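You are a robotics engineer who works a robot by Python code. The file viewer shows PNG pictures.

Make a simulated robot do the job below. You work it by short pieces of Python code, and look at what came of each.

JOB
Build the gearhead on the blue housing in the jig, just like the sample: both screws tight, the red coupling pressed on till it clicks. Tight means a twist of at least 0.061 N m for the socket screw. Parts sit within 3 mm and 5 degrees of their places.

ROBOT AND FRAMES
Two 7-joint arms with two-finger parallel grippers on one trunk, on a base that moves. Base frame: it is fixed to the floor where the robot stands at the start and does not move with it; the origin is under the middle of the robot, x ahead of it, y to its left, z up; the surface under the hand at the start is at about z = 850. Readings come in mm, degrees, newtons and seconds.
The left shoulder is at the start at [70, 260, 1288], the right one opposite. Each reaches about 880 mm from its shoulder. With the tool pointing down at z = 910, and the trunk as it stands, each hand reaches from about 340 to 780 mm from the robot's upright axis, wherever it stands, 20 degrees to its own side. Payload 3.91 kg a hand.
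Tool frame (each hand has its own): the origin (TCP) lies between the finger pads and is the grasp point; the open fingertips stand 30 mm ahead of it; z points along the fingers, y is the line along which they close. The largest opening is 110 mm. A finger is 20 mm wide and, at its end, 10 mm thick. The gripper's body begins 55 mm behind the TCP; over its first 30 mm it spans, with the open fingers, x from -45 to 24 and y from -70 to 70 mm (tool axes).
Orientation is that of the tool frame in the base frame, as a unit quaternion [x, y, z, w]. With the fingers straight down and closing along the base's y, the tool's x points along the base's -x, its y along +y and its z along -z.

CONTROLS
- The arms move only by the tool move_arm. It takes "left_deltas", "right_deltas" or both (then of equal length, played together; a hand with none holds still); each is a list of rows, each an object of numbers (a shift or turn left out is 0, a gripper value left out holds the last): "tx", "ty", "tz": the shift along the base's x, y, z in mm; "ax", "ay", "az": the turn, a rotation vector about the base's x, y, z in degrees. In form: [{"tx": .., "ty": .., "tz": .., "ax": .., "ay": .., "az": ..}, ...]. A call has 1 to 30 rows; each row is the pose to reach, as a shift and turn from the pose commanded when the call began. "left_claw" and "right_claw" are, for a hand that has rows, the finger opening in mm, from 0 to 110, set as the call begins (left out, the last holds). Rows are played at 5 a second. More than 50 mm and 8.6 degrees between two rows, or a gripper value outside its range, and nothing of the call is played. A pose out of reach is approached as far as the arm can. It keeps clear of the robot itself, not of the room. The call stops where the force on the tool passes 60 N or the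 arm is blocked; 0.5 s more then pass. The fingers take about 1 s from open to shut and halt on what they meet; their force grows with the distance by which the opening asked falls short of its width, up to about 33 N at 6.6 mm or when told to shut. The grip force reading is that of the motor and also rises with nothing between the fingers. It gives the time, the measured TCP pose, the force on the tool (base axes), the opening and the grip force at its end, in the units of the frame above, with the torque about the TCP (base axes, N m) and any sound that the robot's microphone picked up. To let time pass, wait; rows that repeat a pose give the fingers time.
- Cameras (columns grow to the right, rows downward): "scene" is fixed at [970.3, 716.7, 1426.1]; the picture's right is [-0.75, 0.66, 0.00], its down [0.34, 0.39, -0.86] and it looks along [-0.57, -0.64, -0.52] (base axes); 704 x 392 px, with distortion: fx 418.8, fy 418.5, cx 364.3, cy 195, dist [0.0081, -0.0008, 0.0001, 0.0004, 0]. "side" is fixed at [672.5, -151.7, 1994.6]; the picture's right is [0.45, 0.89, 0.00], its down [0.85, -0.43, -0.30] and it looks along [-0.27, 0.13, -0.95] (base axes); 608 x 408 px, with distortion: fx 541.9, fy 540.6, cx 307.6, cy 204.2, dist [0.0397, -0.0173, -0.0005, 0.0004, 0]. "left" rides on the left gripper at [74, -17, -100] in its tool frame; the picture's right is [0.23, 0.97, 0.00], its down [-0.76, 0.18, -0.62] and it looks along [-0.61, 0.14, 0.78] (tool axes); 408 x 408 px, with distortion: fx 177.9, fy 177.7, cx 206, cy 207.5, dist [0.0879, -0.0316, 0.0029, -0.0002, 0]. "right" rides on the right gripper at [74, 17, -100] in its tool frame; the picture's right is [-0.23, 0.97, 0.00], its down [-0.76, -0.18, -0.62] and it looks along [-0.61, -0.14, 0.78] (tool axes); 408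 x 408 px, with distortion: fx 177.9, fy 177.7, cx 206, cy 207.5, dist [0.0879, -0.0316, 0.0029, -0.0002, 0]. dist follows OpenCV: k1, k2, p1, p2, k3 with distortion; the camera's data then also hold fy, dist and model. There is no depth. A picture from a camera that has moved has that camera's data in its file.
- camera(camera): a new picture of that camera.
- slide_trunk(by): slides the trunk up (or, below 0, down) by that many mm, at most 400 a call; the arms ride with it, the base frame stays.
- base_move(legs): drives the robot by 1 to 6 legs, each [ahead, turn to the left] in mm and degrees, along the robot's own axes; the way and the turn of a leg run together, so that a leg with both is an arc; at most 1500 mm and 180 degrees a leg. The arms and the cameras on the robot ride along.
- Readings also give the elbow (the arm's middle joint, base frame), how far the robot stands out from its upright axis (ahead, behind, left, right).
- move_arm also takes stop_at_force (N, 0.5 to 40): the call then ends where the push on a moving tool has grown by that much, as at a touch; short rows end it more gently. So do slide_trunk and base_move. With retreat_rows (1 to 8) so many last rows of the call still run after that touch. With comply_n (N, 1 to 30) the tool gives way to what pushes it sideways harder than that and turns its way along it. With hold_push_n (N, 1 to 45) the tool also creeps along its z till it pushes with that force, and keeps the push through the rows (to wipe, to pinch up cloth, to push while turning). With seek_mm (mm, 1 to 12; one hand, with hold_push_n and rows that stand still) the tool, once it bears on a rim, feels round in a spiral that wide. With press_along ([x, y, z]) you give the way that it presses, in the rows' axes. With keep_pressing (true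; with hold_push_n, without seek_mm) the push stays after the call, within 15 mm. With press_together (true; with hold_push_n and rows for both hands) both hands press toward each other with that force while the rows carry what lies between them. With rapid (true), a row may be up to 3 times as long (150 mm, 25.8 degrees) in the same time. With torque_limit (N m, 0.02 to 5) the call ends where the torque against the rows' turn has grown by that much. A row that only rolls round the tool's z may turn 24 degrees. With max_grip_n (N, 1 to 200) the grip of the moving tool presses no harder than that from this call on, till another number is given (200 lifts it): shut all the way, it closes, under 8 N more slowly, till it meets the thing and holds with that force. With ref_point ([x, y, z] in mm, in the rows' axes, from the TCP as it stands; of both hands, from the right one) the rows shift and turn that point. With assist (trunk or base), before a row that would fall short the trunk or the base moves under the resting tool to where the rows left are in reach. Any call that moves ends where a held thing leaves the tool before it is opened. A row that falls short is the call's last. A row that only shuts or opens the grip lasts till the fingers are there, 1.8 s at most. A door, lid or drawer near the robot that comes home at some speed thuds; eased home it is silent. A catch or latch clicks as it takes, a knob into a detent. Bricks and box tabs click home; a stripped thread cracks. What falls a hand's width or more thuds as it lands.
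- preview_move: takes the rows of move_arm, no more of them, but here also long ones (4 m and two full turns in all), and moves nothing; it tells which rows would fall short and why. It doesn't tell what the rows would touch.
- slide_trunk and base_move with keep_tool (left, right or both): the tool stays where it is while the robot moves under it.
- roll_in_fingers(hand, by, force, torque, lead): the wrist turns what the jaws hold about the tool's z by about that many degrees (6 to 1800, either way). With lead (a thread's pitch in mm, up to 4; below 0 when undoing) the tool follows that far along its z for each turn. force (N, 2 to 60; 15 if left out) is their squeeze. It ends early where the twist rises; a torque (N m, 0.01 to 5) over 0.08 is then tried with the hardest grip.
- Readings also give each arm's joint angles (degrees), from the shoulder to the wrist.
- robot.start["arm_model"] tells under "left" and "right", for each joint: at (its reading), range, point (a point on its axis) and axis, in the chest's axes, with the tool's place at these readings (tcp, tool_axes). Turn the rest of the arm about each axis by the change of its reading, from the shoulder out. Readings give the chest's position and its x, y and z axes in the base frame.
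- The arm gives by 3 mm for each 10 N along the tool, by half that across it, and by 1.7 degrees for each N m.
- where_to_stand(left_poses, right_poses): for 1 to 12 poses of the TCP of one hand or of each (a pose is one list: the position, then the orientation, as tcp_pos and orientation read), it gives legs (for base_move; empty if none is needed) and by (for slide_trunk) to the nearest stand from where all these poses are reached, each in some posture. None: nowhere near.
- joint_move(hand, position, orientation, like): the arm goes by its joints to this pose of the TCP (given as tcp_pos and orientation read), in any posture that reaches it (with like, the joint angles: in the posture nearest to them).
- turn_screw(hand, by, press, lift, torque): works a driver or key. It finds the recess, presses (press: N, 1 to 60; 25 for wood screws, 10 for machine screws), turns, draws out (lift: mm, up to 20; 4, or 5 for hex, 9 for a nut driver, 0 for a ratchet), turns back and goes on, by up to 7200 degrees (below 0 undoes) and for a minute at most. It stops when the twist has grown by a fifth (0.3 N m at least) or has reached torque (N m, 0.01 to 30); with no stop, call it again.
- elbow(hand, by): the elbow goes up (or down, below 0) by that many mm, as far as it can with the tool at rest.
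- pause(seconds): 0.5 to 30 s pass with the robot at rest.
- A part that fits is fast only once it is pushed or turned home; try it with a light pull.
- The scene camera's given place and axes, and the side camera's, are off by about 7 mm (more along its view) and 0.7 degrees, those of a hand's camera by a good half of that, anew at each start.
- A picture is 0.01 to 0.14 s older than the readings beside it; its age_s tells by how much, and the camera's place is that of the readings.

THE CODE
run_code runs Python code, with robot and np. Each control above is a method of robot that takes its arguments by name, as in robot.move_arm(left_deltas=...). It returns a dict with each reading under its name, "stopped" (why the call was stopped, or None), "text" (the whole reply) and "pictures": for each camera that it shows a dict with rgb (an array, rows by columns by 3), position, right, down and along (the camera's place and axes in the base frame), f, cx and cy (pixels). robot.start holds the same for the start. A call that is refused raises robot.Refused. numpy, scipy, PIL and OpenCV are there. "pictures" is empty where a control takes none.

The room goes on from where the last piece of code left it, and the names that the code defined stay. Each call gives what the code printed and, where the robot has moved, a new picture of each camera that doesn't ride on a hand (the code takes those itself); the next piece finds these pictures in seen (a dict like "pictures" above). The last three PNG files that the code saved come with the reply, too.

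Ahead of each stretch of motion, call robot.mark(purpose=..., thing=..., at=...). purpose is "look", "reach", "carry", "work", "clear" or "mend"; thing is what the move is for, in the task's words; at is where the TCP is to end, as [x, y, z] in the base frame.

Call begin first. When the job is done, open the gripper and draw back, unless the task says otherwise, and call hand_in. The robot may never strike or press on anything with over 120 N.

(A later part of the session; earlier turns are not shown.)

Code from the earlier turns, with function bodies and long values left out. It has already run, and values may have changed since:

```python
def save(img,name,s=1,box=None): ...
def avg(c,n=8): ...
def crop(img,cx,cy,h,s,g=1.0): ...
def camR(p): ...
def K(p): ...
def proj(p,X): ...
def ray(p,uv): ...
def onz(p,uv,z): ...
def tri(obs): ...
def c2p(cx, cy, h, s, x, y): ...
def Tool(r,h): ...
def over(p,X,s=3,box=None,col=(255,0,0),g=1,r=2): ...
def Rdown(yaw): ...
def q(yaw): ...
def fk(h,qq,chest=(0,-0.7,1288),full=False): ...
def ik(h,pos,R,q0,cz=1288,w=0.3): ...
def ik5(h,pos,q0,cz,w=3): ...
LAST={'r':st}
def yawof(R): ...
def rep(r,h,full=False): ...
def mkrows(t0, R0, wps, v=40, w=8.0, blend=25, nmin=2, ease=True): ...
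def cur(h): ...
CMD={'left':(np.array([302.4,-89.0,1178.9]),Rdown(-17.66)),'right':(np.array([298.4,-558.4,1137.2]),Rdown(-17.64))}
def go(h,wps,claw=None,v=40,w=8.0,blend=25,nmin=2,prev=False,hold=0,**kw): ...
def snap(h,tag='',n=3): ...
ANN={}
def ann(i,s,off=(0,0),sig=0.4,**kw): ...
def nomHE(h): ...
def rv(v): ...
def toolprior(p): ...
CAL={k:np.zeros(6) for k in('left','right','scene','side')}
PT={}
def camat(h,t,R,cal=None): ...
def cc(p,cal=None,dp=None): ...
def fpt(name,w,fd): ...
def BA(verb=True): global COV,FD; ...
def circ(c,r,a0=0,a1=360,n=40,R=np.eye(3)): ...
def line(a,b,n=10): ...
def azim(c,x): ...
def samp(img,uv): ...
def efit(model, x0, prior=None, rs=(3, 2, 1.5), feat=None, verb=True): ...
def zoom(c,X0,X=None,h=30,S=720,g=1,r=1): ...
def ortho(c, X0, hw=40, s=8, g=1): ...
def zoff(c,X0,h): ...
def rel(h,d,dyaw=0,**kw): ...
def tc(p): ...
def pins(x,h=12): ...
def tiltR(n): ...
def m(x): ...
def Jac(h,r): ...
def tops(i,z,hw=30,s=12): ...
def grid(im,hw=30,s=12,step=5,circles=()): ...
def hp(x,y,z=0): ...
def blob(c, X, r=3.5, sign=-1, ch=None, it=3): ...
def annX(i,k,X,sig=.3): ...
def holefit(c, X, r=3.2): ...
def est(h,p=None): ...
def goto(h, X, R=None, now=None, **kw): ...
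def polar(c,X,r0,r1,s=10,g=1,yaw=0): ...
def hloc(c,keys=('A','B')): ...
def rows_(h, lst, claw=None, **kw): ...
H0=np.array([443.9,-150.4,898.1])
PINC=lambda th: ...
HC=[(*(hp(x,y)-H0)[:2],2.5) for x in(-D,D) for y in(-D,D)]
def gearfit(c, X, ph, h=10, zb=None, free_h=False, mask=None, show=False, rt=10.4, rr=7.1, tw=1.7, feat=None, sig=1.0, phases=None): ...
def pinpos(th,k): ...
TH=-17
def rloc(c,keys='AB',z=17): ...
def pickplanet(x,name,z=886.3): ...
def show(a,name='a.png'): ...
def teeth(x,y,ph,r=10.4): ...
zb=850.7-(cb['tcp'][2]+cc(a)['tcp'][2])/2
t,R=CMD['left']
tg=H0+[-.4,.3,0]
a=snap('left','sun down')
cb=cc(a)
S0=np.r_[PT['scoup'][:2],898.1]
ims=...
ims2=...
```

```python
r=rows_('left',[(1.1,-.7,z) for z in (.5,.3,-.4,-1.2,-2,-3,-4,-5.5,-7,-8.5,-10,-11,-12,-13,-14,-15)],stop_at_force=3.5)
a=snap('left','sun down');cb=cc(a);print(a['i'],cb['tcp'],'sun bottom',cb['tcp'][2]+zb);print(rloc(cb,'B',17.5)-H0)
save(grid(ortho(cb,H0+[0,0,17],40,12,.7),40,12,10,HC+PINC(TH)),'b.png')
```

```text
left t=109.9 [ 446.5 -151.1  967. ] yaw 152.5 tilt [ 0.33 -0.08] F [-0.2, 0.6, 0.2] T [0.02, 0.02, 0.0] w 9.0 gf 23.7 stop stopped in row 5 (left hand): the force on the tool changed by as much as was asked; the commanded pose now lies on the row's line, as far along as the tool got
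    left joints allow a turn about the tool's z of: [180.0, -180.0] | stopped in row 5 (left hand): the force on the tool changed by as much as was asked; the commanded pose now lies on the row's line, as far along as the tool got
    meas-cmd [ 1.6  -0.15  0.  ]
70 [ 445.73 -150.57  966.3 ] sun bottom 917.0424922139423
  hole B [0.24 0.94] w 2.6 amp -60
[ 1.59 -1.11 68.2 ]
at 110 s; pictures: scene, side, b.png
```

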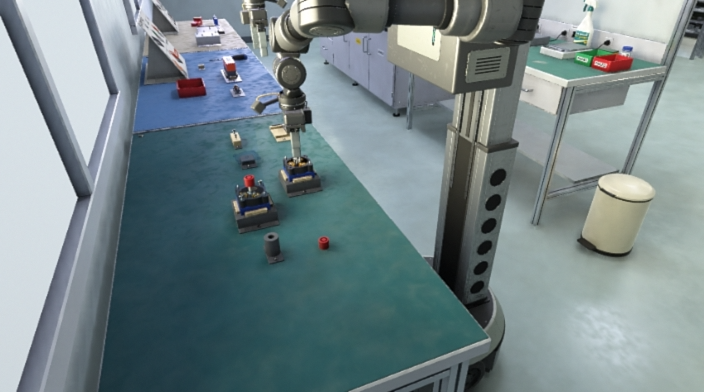

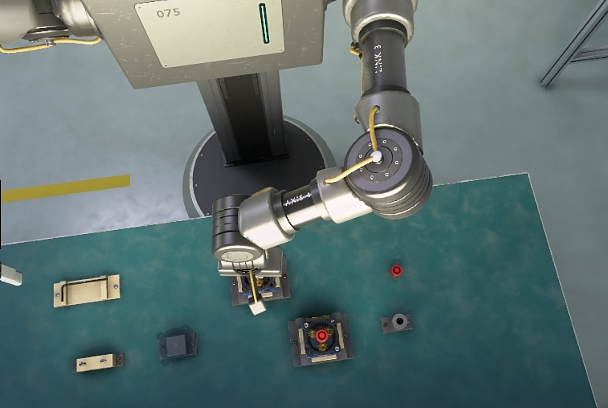

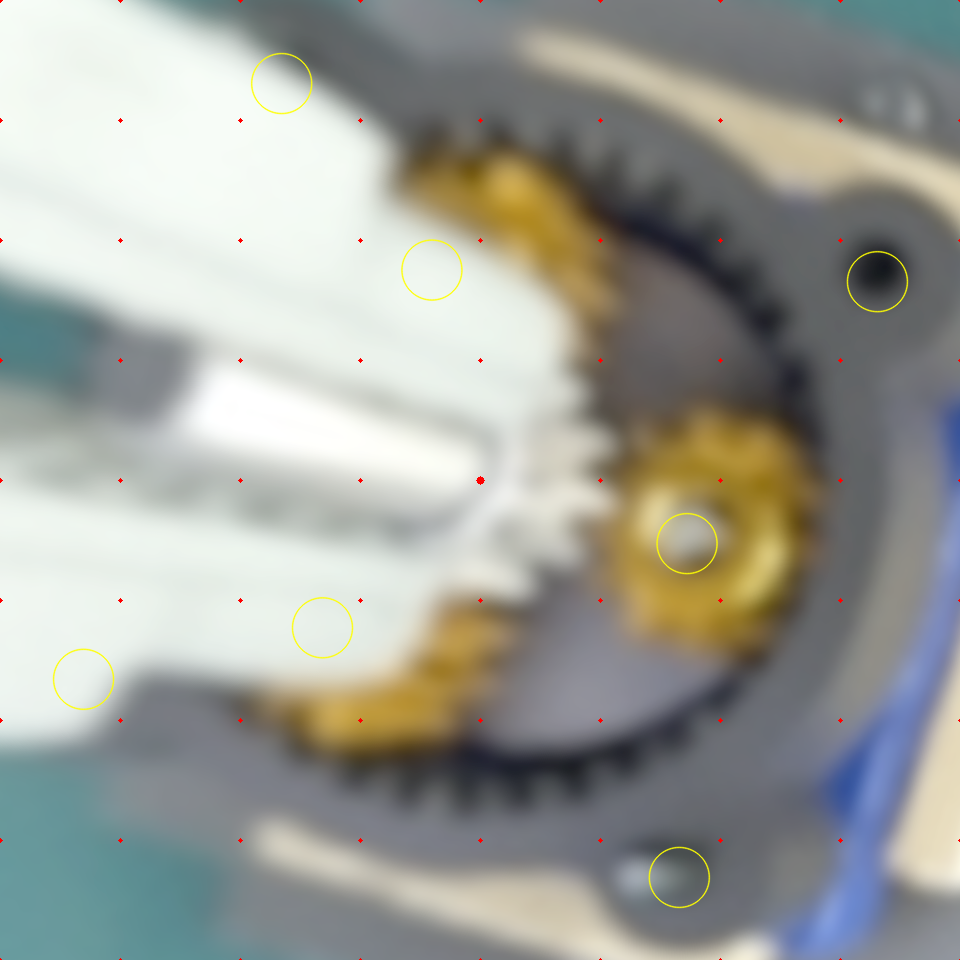

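```python
robot.mark(purpose='work',thing='sun gear',at=[H0[0],H0[1],954])
tw=[0,2,4,2,0,-2,-4,-2,0,0]
r=rows_('left',[(-.9*min(1,(k+1)/6),.55*min(1,(k+1)/6),0,tw[k]) for k in range(10)],hold_push_n=2.5)
a=snap('left','sun down');cb=cc(a);print(a['i'],cb['tcp'],'sun bottom',cb['tcp'][2]+zb);print(rloc(cb,'B',17.5)-H0)
save(grid(ortho(cb,H0+[0,0,17],40,12,.7),40,12,10,HC+PINC(TH)),'b.png')
```

```text
left t=112.2 [ 445.  -150.9  958.6] yaw 152.6 tilt [0.25 0.06] F [-0.6, 0.1, -0.5] T [-0.01, 0.0, 0.02] w 9.0 gf 23.8 stop None
    left joints allow a turn about the tool's z of: [180.0, -180.0]
    meas-cmd [0. 0. 0.]
71 [ 444.45 -150.91  958.71] sun bottom 909.4557562641899
  hole B [-0.09  0.13] w 2.5 amp -63
[ 0.64 -0.64 60.61]
at 112 s; pictures: scene, side, b.png
```

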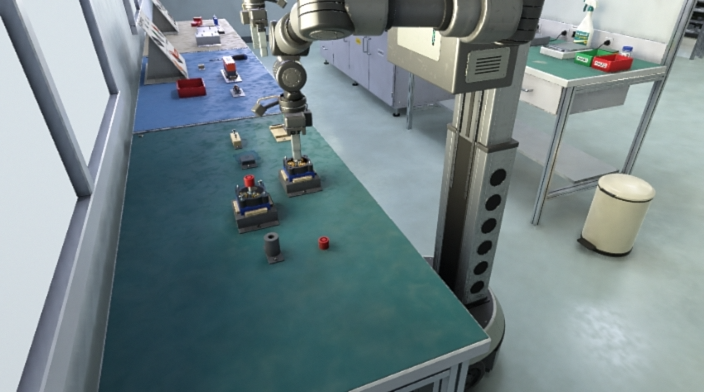

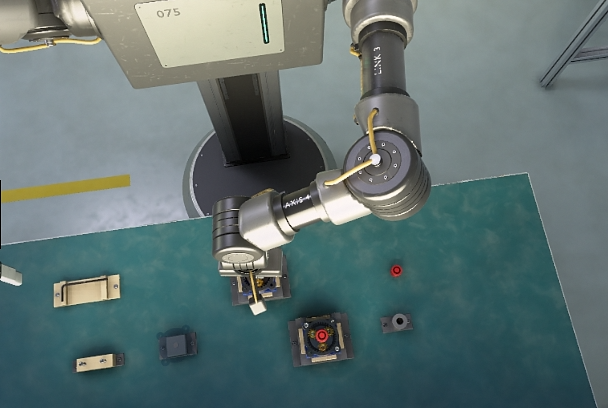

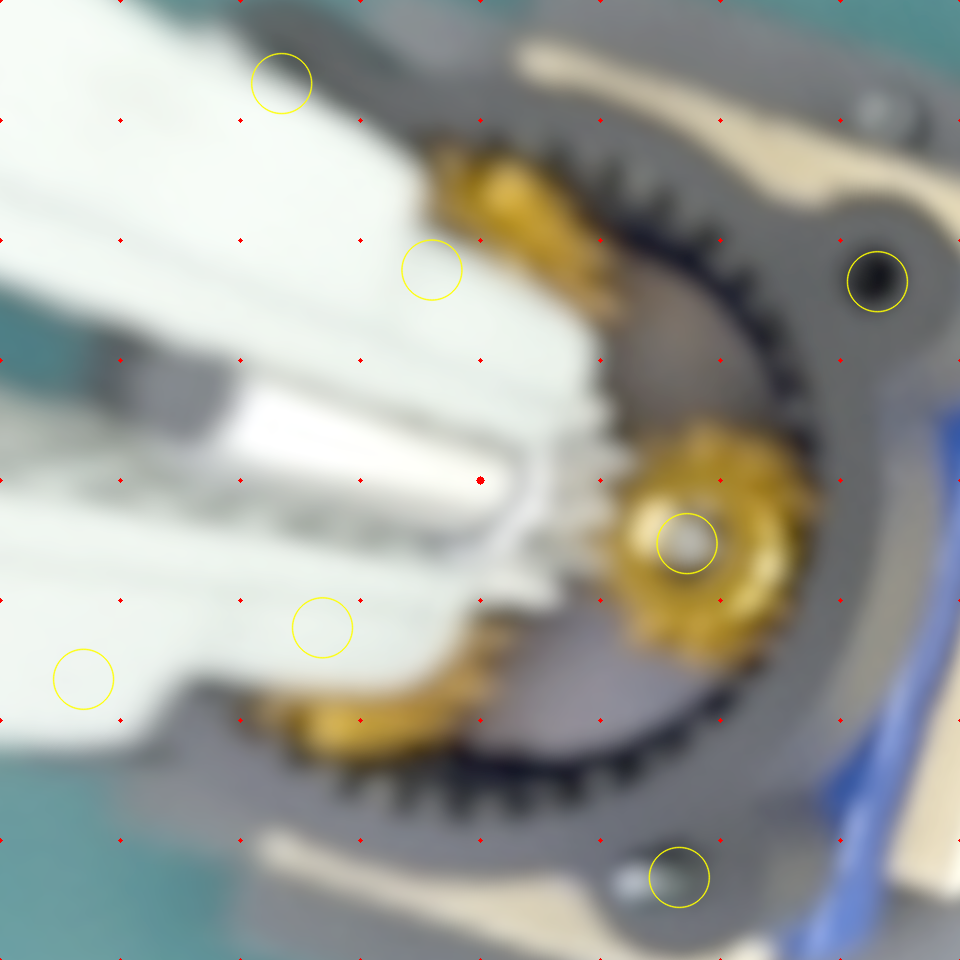

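```python
r=rows_('left',[(-.15,.1,-z) for z in (1,2,3,4,5,6,7,8)],stop_at_force=4)
a=snap('left','sun down');cb=cc(a);print(a['i'],cb['tcp'],'sun bottom',cb['tcp'][2]+zb);print(rloc(cb,'B',17.5)-H0)
```

```text
left t=114.3 [ 444.3 -149.4  954.7] yaw 152.5 tilt [0.25 0.06] F [-0.5, -0.1, 0.1] T [0.0, -0.01, 0.01] w 9.0 gf 24.1 stop stopped in row 8 (left hand): the force on the tool changed by as much as was asked; the commanded pose now lies on the row's line, as far along as the tool got
    left joints allow a turn about the tool's z of: [180.0, -180.0] | stopped in row 8 (left hand): the force on the tool changed by as much as was asked; the commanded pose now lies on the row's line, as far along as the tool got
    meas-cmd [-0.55  1.4   0.  ]
72 [ 443.62 -149.41  954.22] sun bottom 904.9621315810285
  hole B [0.  1.1] w 2.6 amp -65
[-0.28 -0.11 56.12]
at 114 s; pictures: scene, side
```

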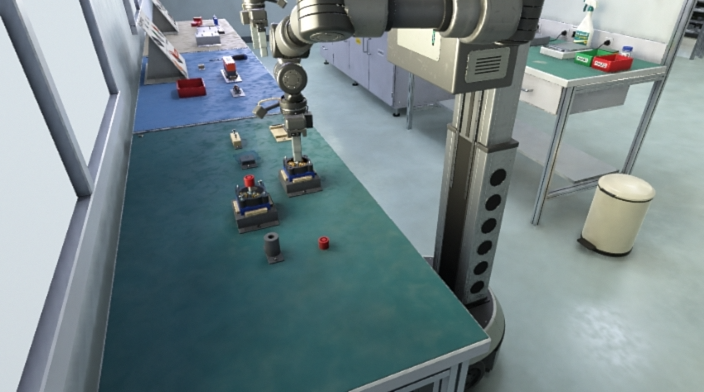

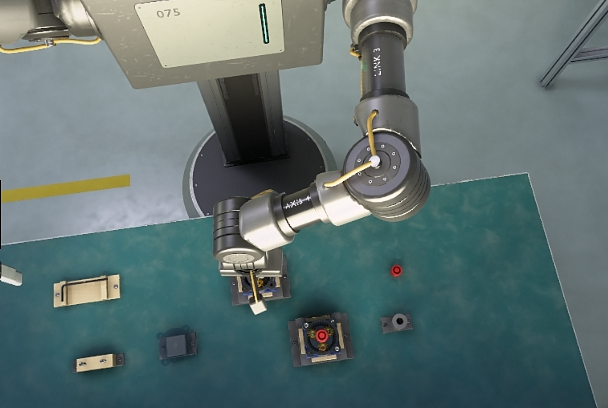

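```python
CMD['left']=(np.array([443.8,-150,954.3]),Rdown(152.5))
robot.mark(purpose='clear',thing='sun gear',at=[510,150,1000])
rel('left',[0,0,0],claw=30,nmin=1,hold=1)
rel('left',[0,0,45],v=25,claw=44)
b=snap('left','sun placed');print(b['i']);rloc(cc(b),'B',17.5)
go('left',[([510,150,1000],Rdown(170))],v=45)
s=snap('scene','sun placed');sd=snap('side','sun placed')
save(np.hstack([grid(ortho(cc(b),H0+[0,0,18],40,10,.7),40,10,10,HC+PINC(TH)),zoom(cc(sd),H0+[0,0,18],h=25,S=800,g=.7)]),'a.png')
E=onz(cc(1),[c2p(178,345,24,10,x_-960,y_) for x_,y_ in((1280,75),(1022,148),(1077,412),(1177,242))],872);print(E,np.degrees(np.arctan2(*(E[2]-E[1])[1::-1])),np.degrees(np.arctan2(*(E[0]-E[1])[1::-1])))
print(cur('right'))
go('right',[([490,-356,1000],Rdown(-20)),([490,-356,900],None),([444,-150,1000],None),([444,-150,950],None)],prev=True)
```

```text
left t=115.3 [ 445.5 -149.4  954.1] yaw 152.5 tilt [0.25 0.06] F [-0.2, -0.7, -0.5] T [0.03, -0.01, 0.0] w 29.7 gf 0.1 stop None
    left_mean force: [0.13, 0.03, 0.03] | right_mean force: [0.05, -0.26, 0.16] | left joints allow a turn about the tool's z of: [180.0, -180.0]
    meas-cmd [ 1.7  0.6 -0.2]
left t=116.4 [ 444.6 -148.7  998.9] yaw 152.5 tilt [ 0.22 -0.05] F [0.2, 0.2, -0.5] T [-0.02, -0.01, 0.02] w 43.9 gf 0.1 stop None
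    left joints allow a turn about the tool's z of: [180.0, -180.0]
    meas-cmd [ 0.8  1.3 -0.4]
73
  hole B [-0.12  0.63] w 2.6 amp -57
left t=118.7 [ 508.9  148.3 1001.8] yaw 169.9 tilt [0.12 0.1 ] F [-0.1, -0.2, 0.0] T [0.0, -0.02, 0.02] w 43.9 gf 0.1 stop None
    left joints allow a turn about the tool's z of: [160.0, -180.0]
    meas-cmd [-1.1 -1.7  1.8]
[[ 471.5  -324.79  872.  ]
 [ 461.61 -376.45  872.  ]
 [ 514.06 -385.41  872.  ]
 [ 492.59 -355.58  872.  ]] -9.696854089813273 79.1578152380403
(array([ 299.3, -557.8, 1137.3]), array([[-0.95,  0.3 ,  0.  ],
       [ 0.3 ,  0.95,  0.  ],
       [ 0.  ,  0.  , -1.  ]]))
19 right hand would fall short: row 6, 7, 8, 9, 10, 11, 12, 13, 14, 15, 16, 17, 18, 19 (row 6: joint 1, 2 at its end (1 is at the shoulder); short by 13.0 mm and 0.0 degrees; another posture of the arm reaches the last pose; with assist the robot looks for a place from which the rows are in reach)
at 119 s; pictures: scene, side, a.png
```

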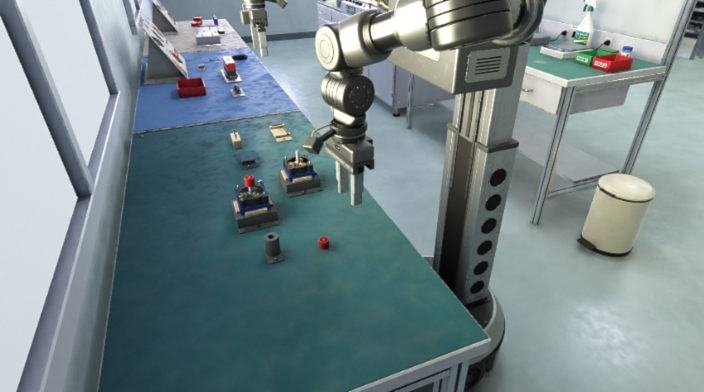

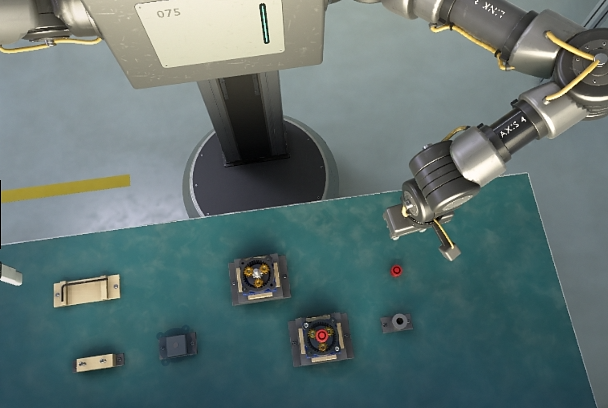

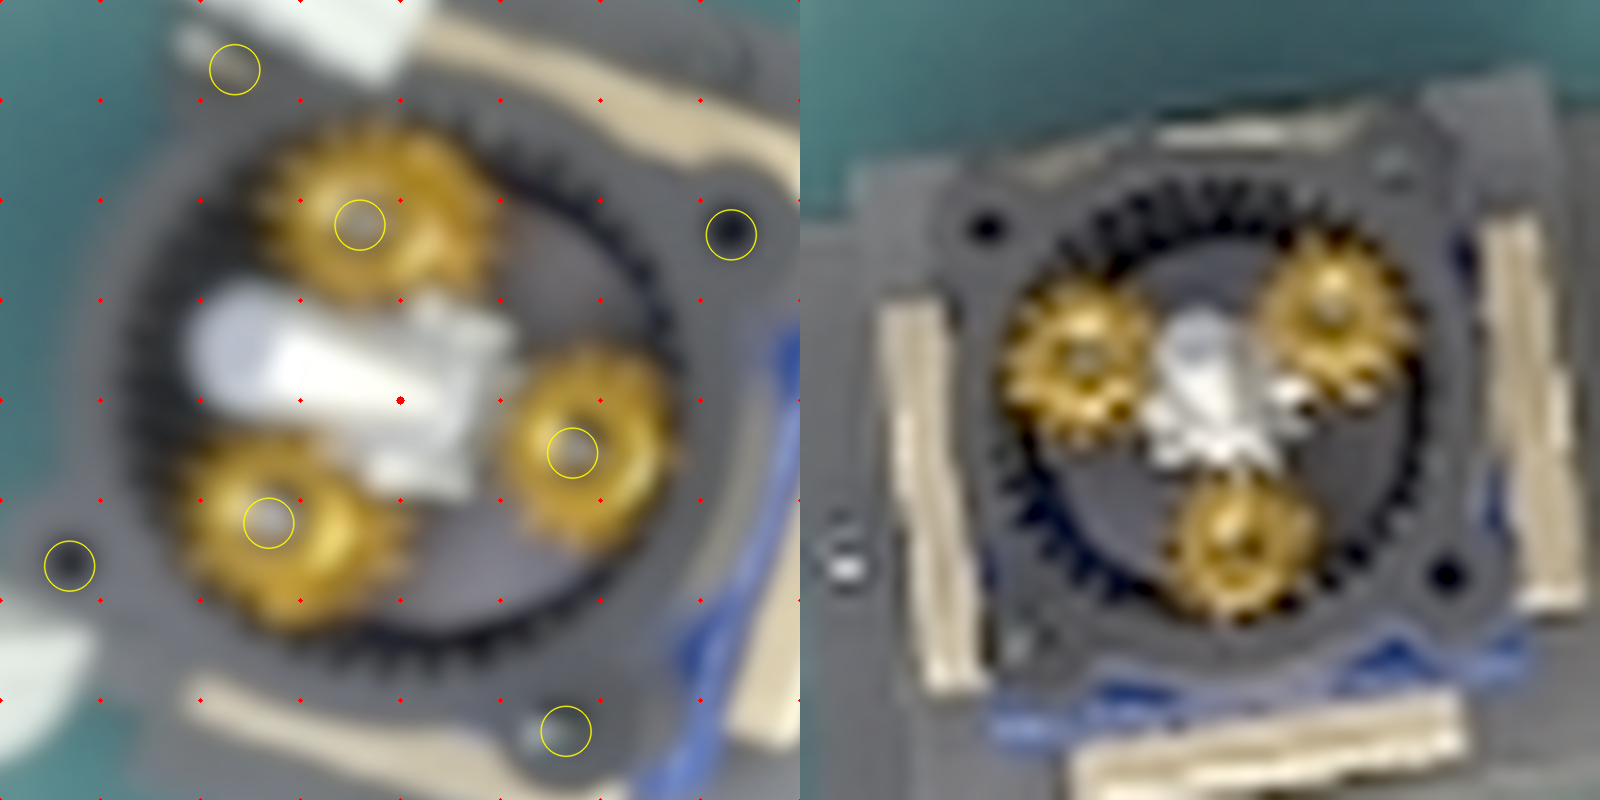

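```python
r=LAST['r'];A_=np.array(r['chest axes']).T
q0=np.array(r['right_joint angles'])
for p,yw in (([450,-480,1080],130),([492,-356,1020],170),([492,-356,895],170),([444,-150,990],161.6)):
    x,e,m_,y=ik5('right',A_.T@np.array(p,float),np.array([110,10,-110,90,-50,20.]),1288)
    qq,e,mg=ik('right',A_.T@np.array(p,float),A_.T@Rdown(yw),np.r_[x,0],1288,.01);print(p,qq,e,mg)
    if yw==130:
        Q1=qq
        for s_ in np.linspace(0,1,7):
            T,R_,pts_=fk('right',q0+(qq-q0)*s_,full=True);print('   ',A_@T,A_@R_[:,2],A_@pts_[3])
```

```text
[450, -480, 1080] [ 116.54   32.15 -129.11   90.54  -65.57   21.99   -2.18] 1.8352988557598638e-07 17.88509974028321
    [ 298.38 -558.85 1136.84] [ 0. -0. -1.] [  71.84 -578.3  1493.23]
    [ 208.01 -650.18 1125.99] [ 0.15  0.09 -0.98] [ -61.11 -611.34 1447.18]
    [ 182.13 -642.6  1044.55] [ 0.28  0.29 -0.92] [-113.21 -632.22 1341.38]
    [ 241.98 -568.25  973.61] [ 0.29  0.5  -0.81] [ -65.2  -643.65 1245.1 ]
    [ 328.79 -479.39  958.3 ] [ 0.16  0.59 -0.79] [  49.36 -638.62 1220.23]
    [ 397.78 -437.63  989.93] [ 0.01  0.43 -0.9 ] [ 166.04 -605.39 1287.35]
    [ 449.91 -480.01 1079.98] [ 0.  0. -1.] [ 225.52 -535.51 1419.25]
[492, -356, 1020] [ 111.56   15.01 -133.58   90.09  -52.24   20.72  -23.62] 1.1599262161232595e-07 13.424460540583993
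[492, -356, 895] [  98.45   10.99 -140.54   82.08  -42.14   14.21  -24.09] 1.2469254569646462e-07 6.464854410795766
[444, -150, 990] [ 103.53   -2.2  -117.12   98.02  -60.91    9.7    10.25] 7.194917434581598e-08 20.796086334856213
at 119 s; pictures: none, as the robot has not moved
```

```python
robot.mark(purpose='reach',thing='clear cover',at=[492.5,-355.6,897])
x,e,m_,y=ik5('right',A_.T@np.array([450,-480,1080.]),np.array([110,10,-110,90,-50,20.]),1288);print(x)
try:
    r=rep(robot.joint_move(hand='right',position=[450,-480,1080],orientation=[float(v) for v in q(130)],like=[float(v) for v in x]+[0.]),'right',True)
    CMD['right']=(np.array([450,-480,1080.]),Rdown(130))
    a=snap('right','way to cover');print(a['i'],cc(a)['tcp']);save(a['rgb'],'a.png',4,(0,0,408,280))
except robot.Refused as e: print('refused',e)
```

```text
[ 116.14   32.39 -128.26   90.38  -66.31   21.7 ]
right t=124.2 [ 451.2 -480.7 1078.9] yaw 129.9 tilt [-0.15 -0.06] F [-0.5, 0.4, -0.4] T [0.02, -0.03, -0.01] w 109.7 gf 0.1 stop None
    time: 124.2 | left_tcp_pos: [509.0, 147.9, 1001.3] | left_orientation: [0.996, -0.088, 0.001, -0.001] | left_ft_force: [0.9, 0.0, 0.0] | left_wrist_torque: [-0.02, 0.01, -0.01] | left_grip_width: 43.9 | left_gripper_force: 0.0 | left_joint angles: [104.3, 43.1, -117.5, 121.8, -69.7, -0.3, -6.2] | left_elbow: [494.4, 366.3, 1349.3] | right_tcp_pos: [451.2, -480.7, 1078.9] | right_orientation: [0.906, -0.423, -0.001, 0.001] | right_ft_force: [-0.5, 0.4, -0.4] | right_wrist_torque: [0.02, -0.03, -0.01] | right_grip_width: 109.7 | right_gripper_force: 0.1 | right_joint angles: [114.6, 33.0, -125.7, 89.6, -68.5, 20.7, -3.4] | right_elbow: [222.9, -537.5, 1414.4] | trunk travel left (down, up): [-799.0, 141.0] | robot x, y, heading: [-1.5, -1.5, -17.5] | stands out: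 [652.0, 284.0, 576.0, 529.0] | chest position: [0.3, -0.5, 1290.0] | chest axes: [[0.9531, -0.3026, -0.0003], [0.3026, 0.9531, 0.0], [0.0003, -0.0001, 1.0]]
76 [ 450.93 -479.79 1079.94]
at 124 s; pictures: scene, side, a.png
```

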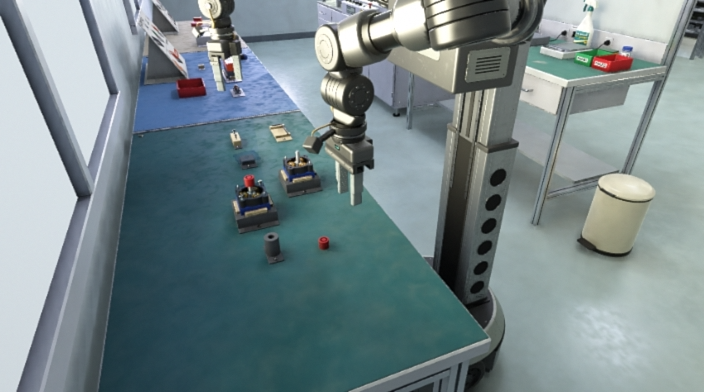

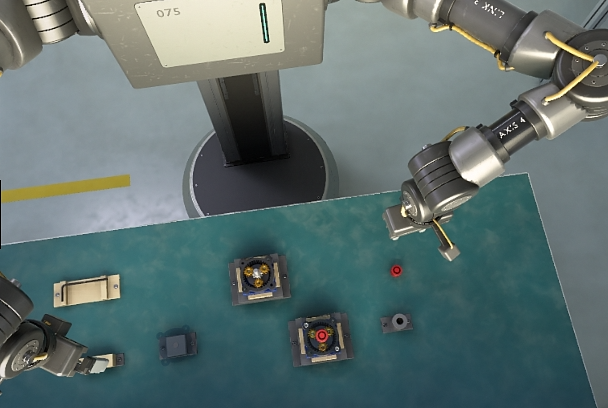

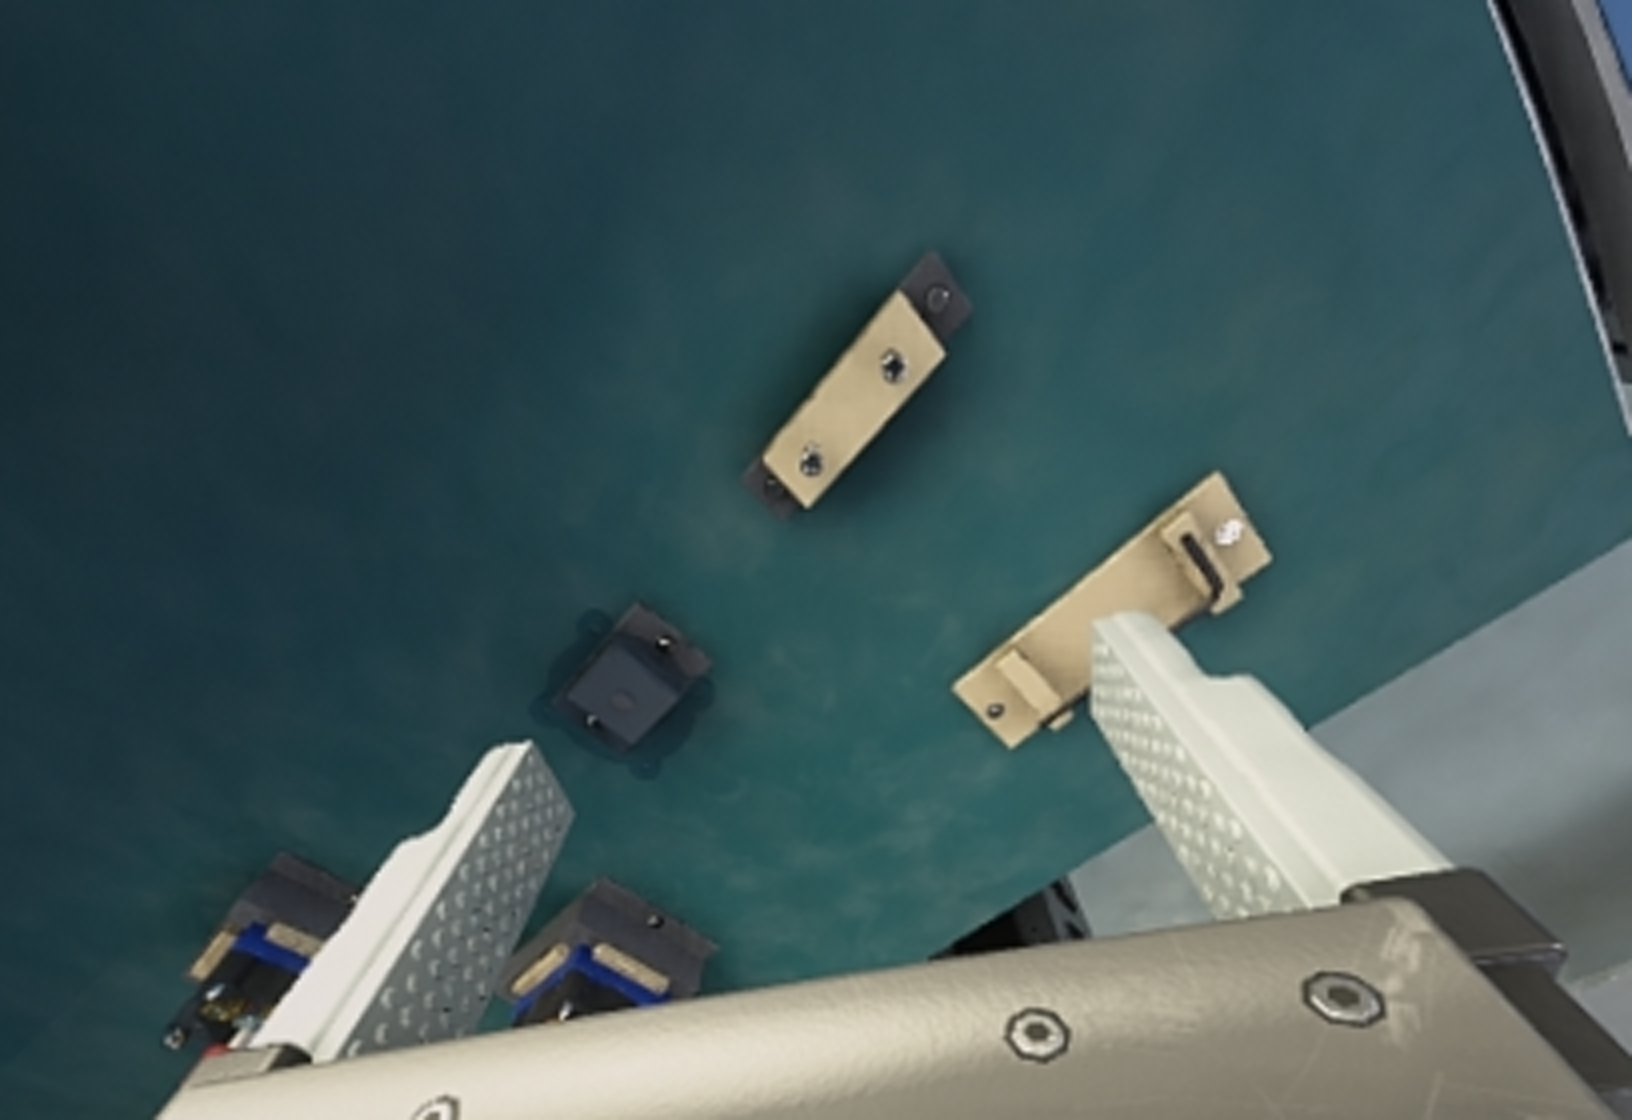

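```python
go('right',[([490,-360,985],Rdown(169.7)),([492.5,-355.6,925],None)],claw=86,v=35,hold=1)
a=snap('right','cover pre',5);cb=cc(a);print(a['i'],cb['tcp'])
def enh(im,lo=1,hi=80):
    a,b=np.percentile(im,[lo,hi]);return np.clip((im.astype(float)-a)/(b-a)*200,0,255).astype(np.uint8)
save(enh(over(cb,None,8,(110,70,310,220))),'a.png')
save(np.hstack([over(cc(3),None,8,(135,90,285,160))]),'b.png')
save(over(cc(5),None,8,(190,50,380,190)),'c.png')
```

```text
right t=126.3 [ 494.  -355.7  923.6] yaw 169.9 tilt [ 0.11 -0.01] F [0.5, -0.1, -0.1] T [0.02, 0.0, -0.02] w 86.0 gf 0.1 stop None
    right joints allow a turn about the tool's z of: [210.0, -150.0]
    meas-cmd [ 1.5 -0.1 -1.4]
77 [ 492.6  -355.4   923.89]
at 126 s; pictures: scene, side, a.png, b.png, c.png
```

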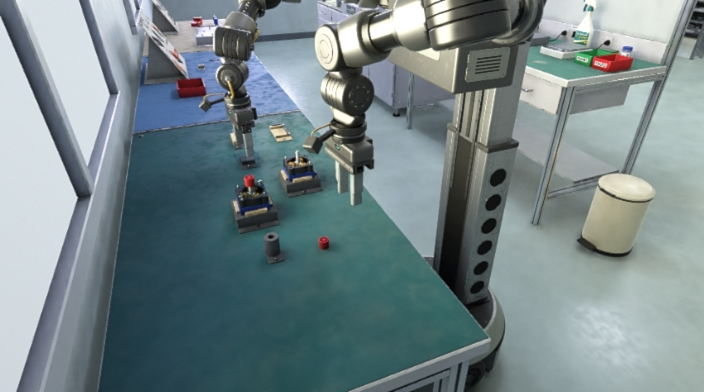

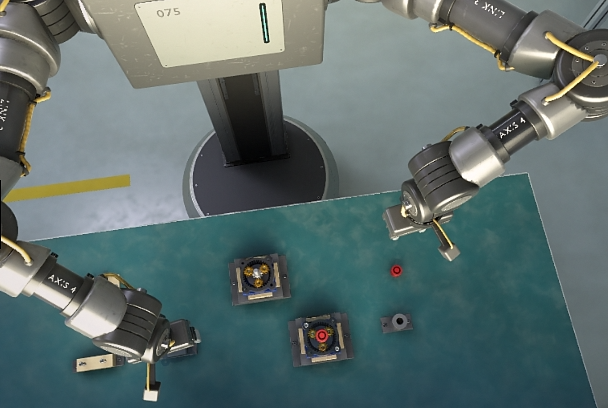

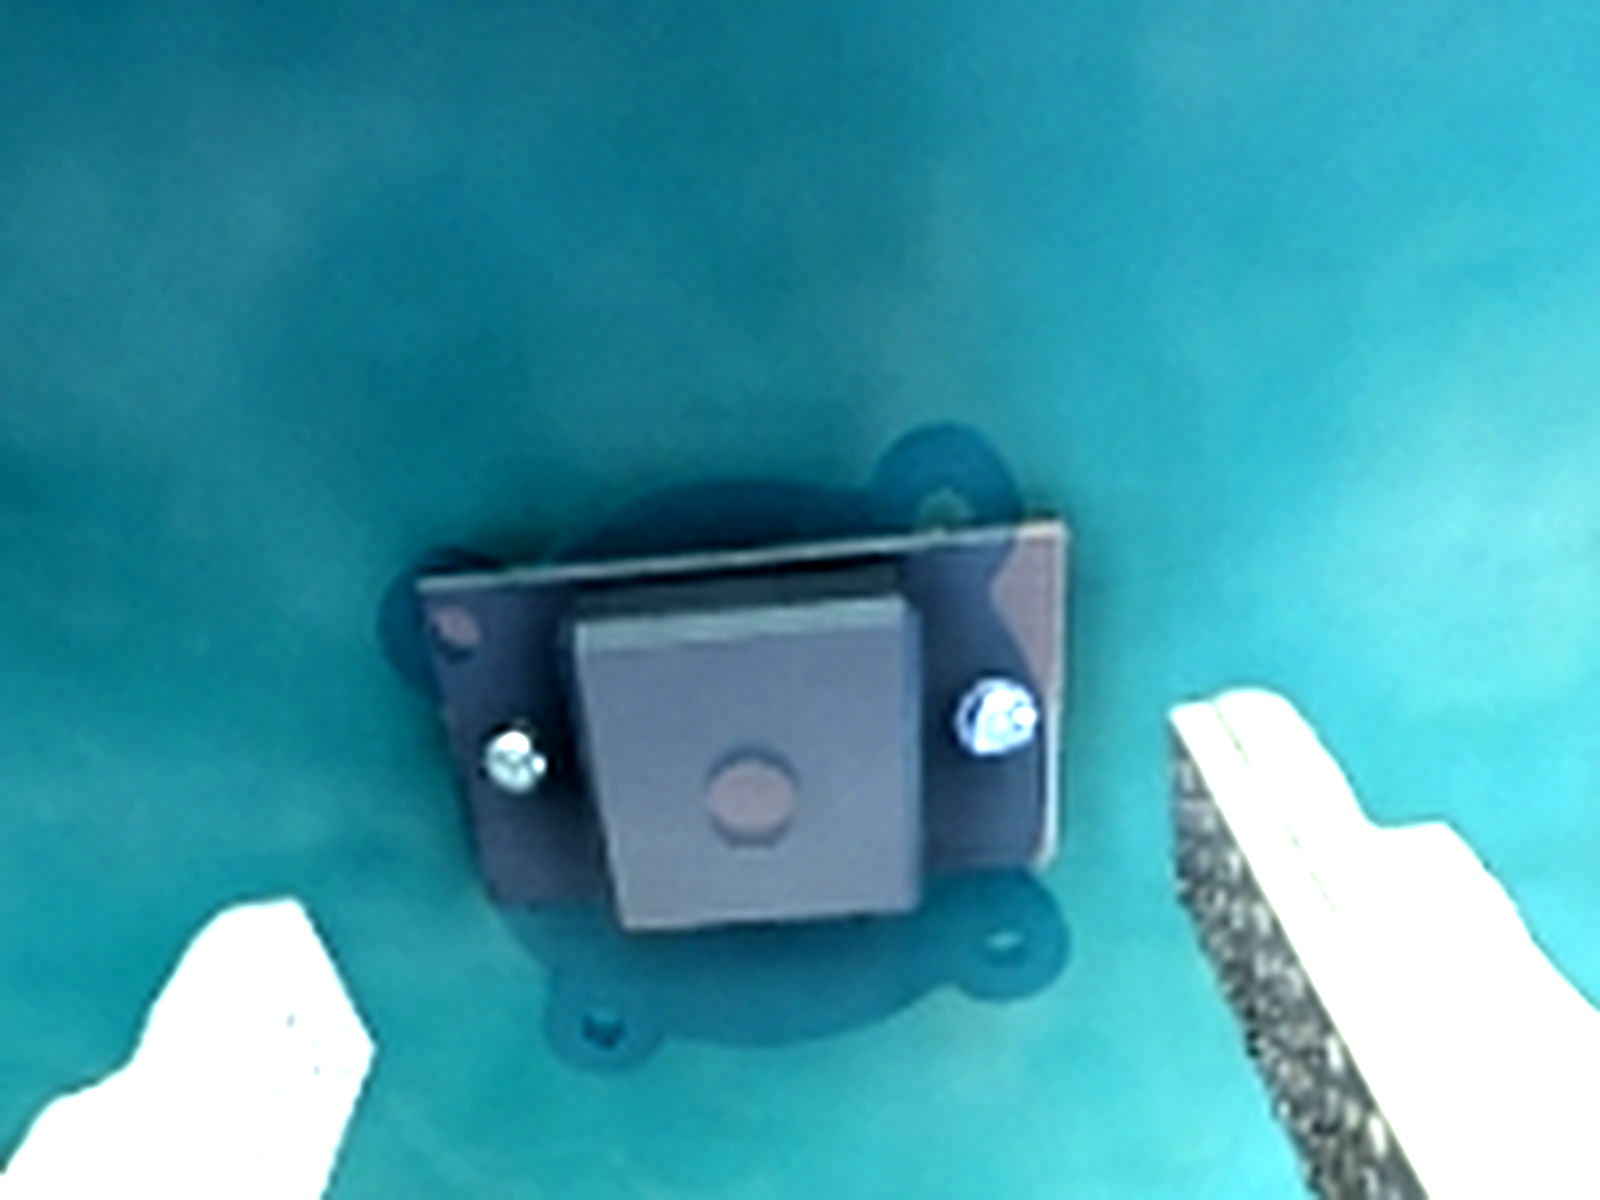

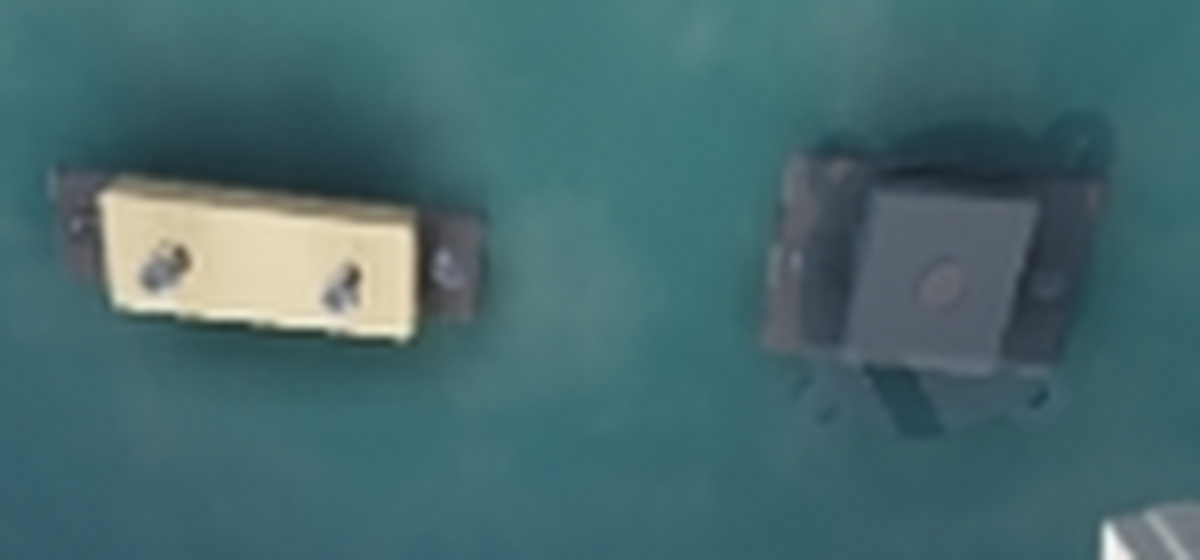

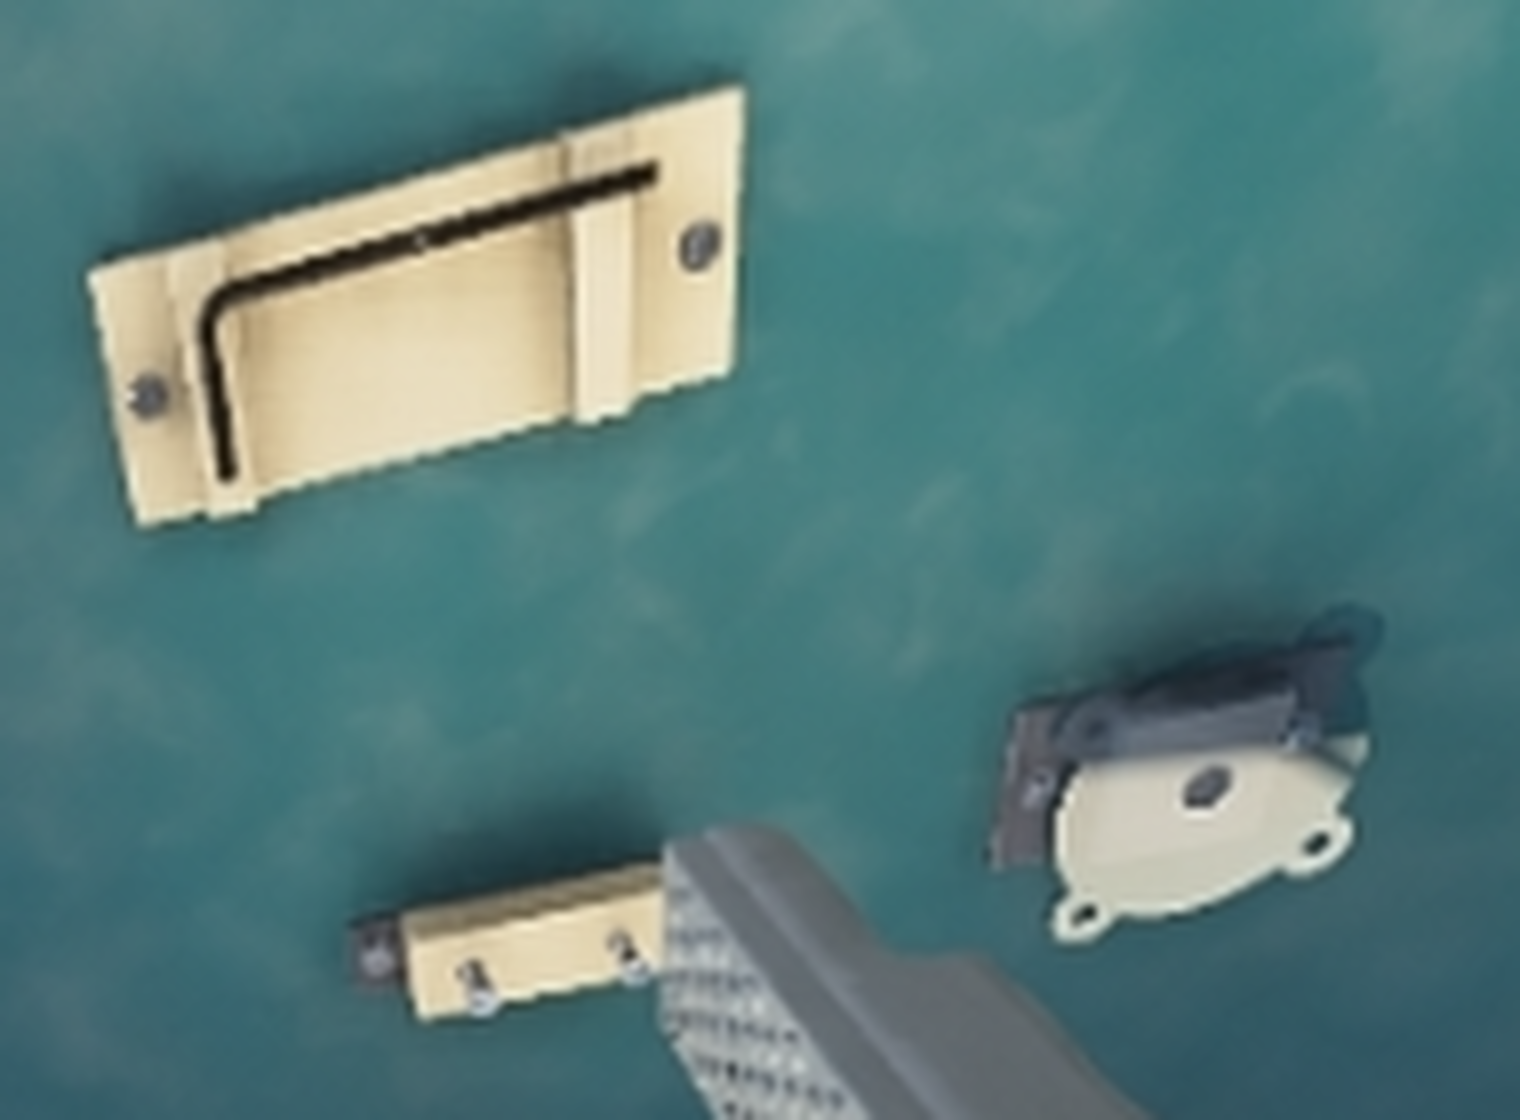

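```python
ann(3,8,(135,90),.4,wnr=(97,193),wnl=(416,225),wfl=(412,342),wfr=(113,306),scR=(158,277),scL=(340,297),pnr=(872,189),pnl=(1037,203),pfl=(993,373),pfr=(842,358),bfr=(760,348),bnl=(1111,180),bnr=(790,153),bfl=(1057,368),cov=(938,285))
ann(5,8,(190,50),.4,wnr=(405,937),wfr=(420,1022),scR=(484,1003),scL=(636,972),knr=(87,276),knl=(746,88),kfl=(732,373),kfr=(139,528),kbr=(148,396),kbl=(699,245),bfr=(990,870),bnr=(1014,712),cov=(1206,783,.6))
ann(76,4,(0,0),.4,wfr=(898,290),wnr=(945,353),wnl=(808,509),wfl=(763,457),scR=(893,368),scL=(811,464),kfr=(1219,472),knr=(1274,558),knl=(1011,749),kfl=(951,687),kbr=(1229,531),kbl=(995,710),cov=(623,699),bfr=(636,601),bnr=(714,664),bfl=(551,702),jC=(604,877,.6),sC=(282,853,.6))
ann(77,8,(110,70),.35,bfr=(1066,526),bfl=(417,586),bnr=(1055,860),bnl=(487,904),pfr=(918,622),pfl=(577,650),pnl=(622,931),pnr=(918,908),cov=(752,797),f_pp=(1172,710),f_mp=(1175,885,.8),f_pm=(297,903),f_mm=(373,1048))
for k,xy in dict(kbr=(58,268),kbl=(407,218)).items(): ANN[(1,k)]=(*c2p(88,290,40,6,*xy),.4)
for k,xy in dict(scR=(548-480,260),scL=(757-480,230),wnr=(505-480,212),wfr=(508-480,342),wnl=(864-480,157),wfl=(868-480,286)).items(): ANN[(1,k)]=(*c2p(98,362,24,10,*xy),.5)
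CALL=CAL['left'].copy()
BA(['cov','pfr','pfl','pnl','pnr','scR','scL','wnr','wfl','wnl','wfr','bfr','bnl','hB','knr','kfl'])
```

```text
res 3 bfl [-0.93 -0.1 ]
cost 131.17306211412972 dof 229 FD [-0.31  0.69  0.01]
left [ 3.7   0.93 -6.97  0.12 -0.43 -0.43] [0.67 0.31 0.7  0.15 0.09 0.08]
right [-2.34  2.1   3.31  0.18 -0.28 -0.15] [0.52 0.34 0.58 0.12 0.1  0.08]
scene [-6.98  1.48 -7.2   0.29  0.31  0.06] [2.68 2.1  3.29 0.18 0.15 0.16]
side [ 1.62  1.52  0.87 -0.73  0.04  0.09] [4.45 2.83 1.68 0.22 0.15 0.06]
bfr [ 500.69 -398.75  853.55] [0.44 0.39 1.21]
bnl [ 483.41 -313.36  852.29] [0.55 0.64 1.44]
cov [ 491.73 -356.45  869.7 ] [0.43 0.42 1.06]
hB [ 477.08 -133.95  898.15] [0.36 0.28 0.97]
kfl [ 348.07 -426.4   852.35] [0.66 0.7  1.92]
knr [ 258.07 -540.46  854.93] [0.75 0.6  1.76]
pfl [ 514.72 -345.76  869.38] [0.5  0.55 1.55]
pfr [ 502.78 -380.61  868.61] [0.54 0.41 1.49]
pnl [ 480.2  -333.52  867.23] [0.55 0.54 1.31]
pnr [ 468.44 -368.93  866.91] [0.58 0.46 1.29]
scL [ 457.68 -492.16  888.26] [0.5  0.46 1.47]
scR [ 445.3  -530.02  888.33] [0.51 0.47 1.53]
wfl [ 474.11 -482.13  870.24] [0.55 0.53 1.87]
wfr [ 452.39 -548.25  870.46] [0.53 0.51 1.72]
wnl [ 450.5  -473.7   870.75] [0.52 0.53 1.84]
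wnr [ 428.66 -541.15  868.91] [0.54 0.54 1.72]
at 126 s; pictures: none, as the robot has not moved
```

```python
def covmodel(cams,ears=(0,1,2,3),arcs=(0,2)):
  def m(x): # cx,cy,ztop,yaw,thick,D,rear,rout,rhole
    o=[];C=np.array(x[:3])
    for c in cams:
        for k in ears:
            e=C+rv([0,0,x[3]+90*k])@[x[5],x[5],0];a=np.radians(np.linspace(-85,85,18)+x[3]+45+90*k)
            n=np.c_[np.cos(a),np.sin(a),0*a];near=(n@(c['position']-e)>0)
            o.append((c,e+n*x[6]-np.outer(near,[0,0,x[4]])))
        for k in arcs:
            a=np.radians(np.linspace(-28,28,18)+x[3]+90*k);n=np.c_[np.cos(a),np.sin(a),0*a];near=(n@(c['position']-C)>x[7])
            o.append((c,C+n*x[7]-np.outer(near,[0,0,x[4]])))
    return o
  return m
cb=cc(77);m=covmodel([cb])
x=efit(m,[491.7,-356.4,871.5,-10.3,3.5,26,7.5,34,5.5],prior=[5,5,1,5,1,.1,1,1,1]);print(cb['tcp'],x[:3]-cb['tcp'])
save(enh(over(cb,np.vstack([X for c_,X in m(x)]+[circ(x[:3],5.5),circ(x[:3]-[0,0,x[4]],5.5)]+[circ(x[:3]+rv([0,0,x[3]+90*k])@[26,26,0],2.6,n=16) for k in range(4)]),10,(130,100,280,220))),'a.png')
```

```text
fit [ 491.47 -356.2   871.81  -10.2     5.09   26.02    7.7    33.95    5.5 ] sd [0.31 0.15 0.69 0.1  0.64 0.09 0.15 0.2  1.  ] med res px 0.10
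[ 492.92 -355.56  923.84] [ -1.45  -0.64 -52.03]
at 126 s; pictures: a.png
```

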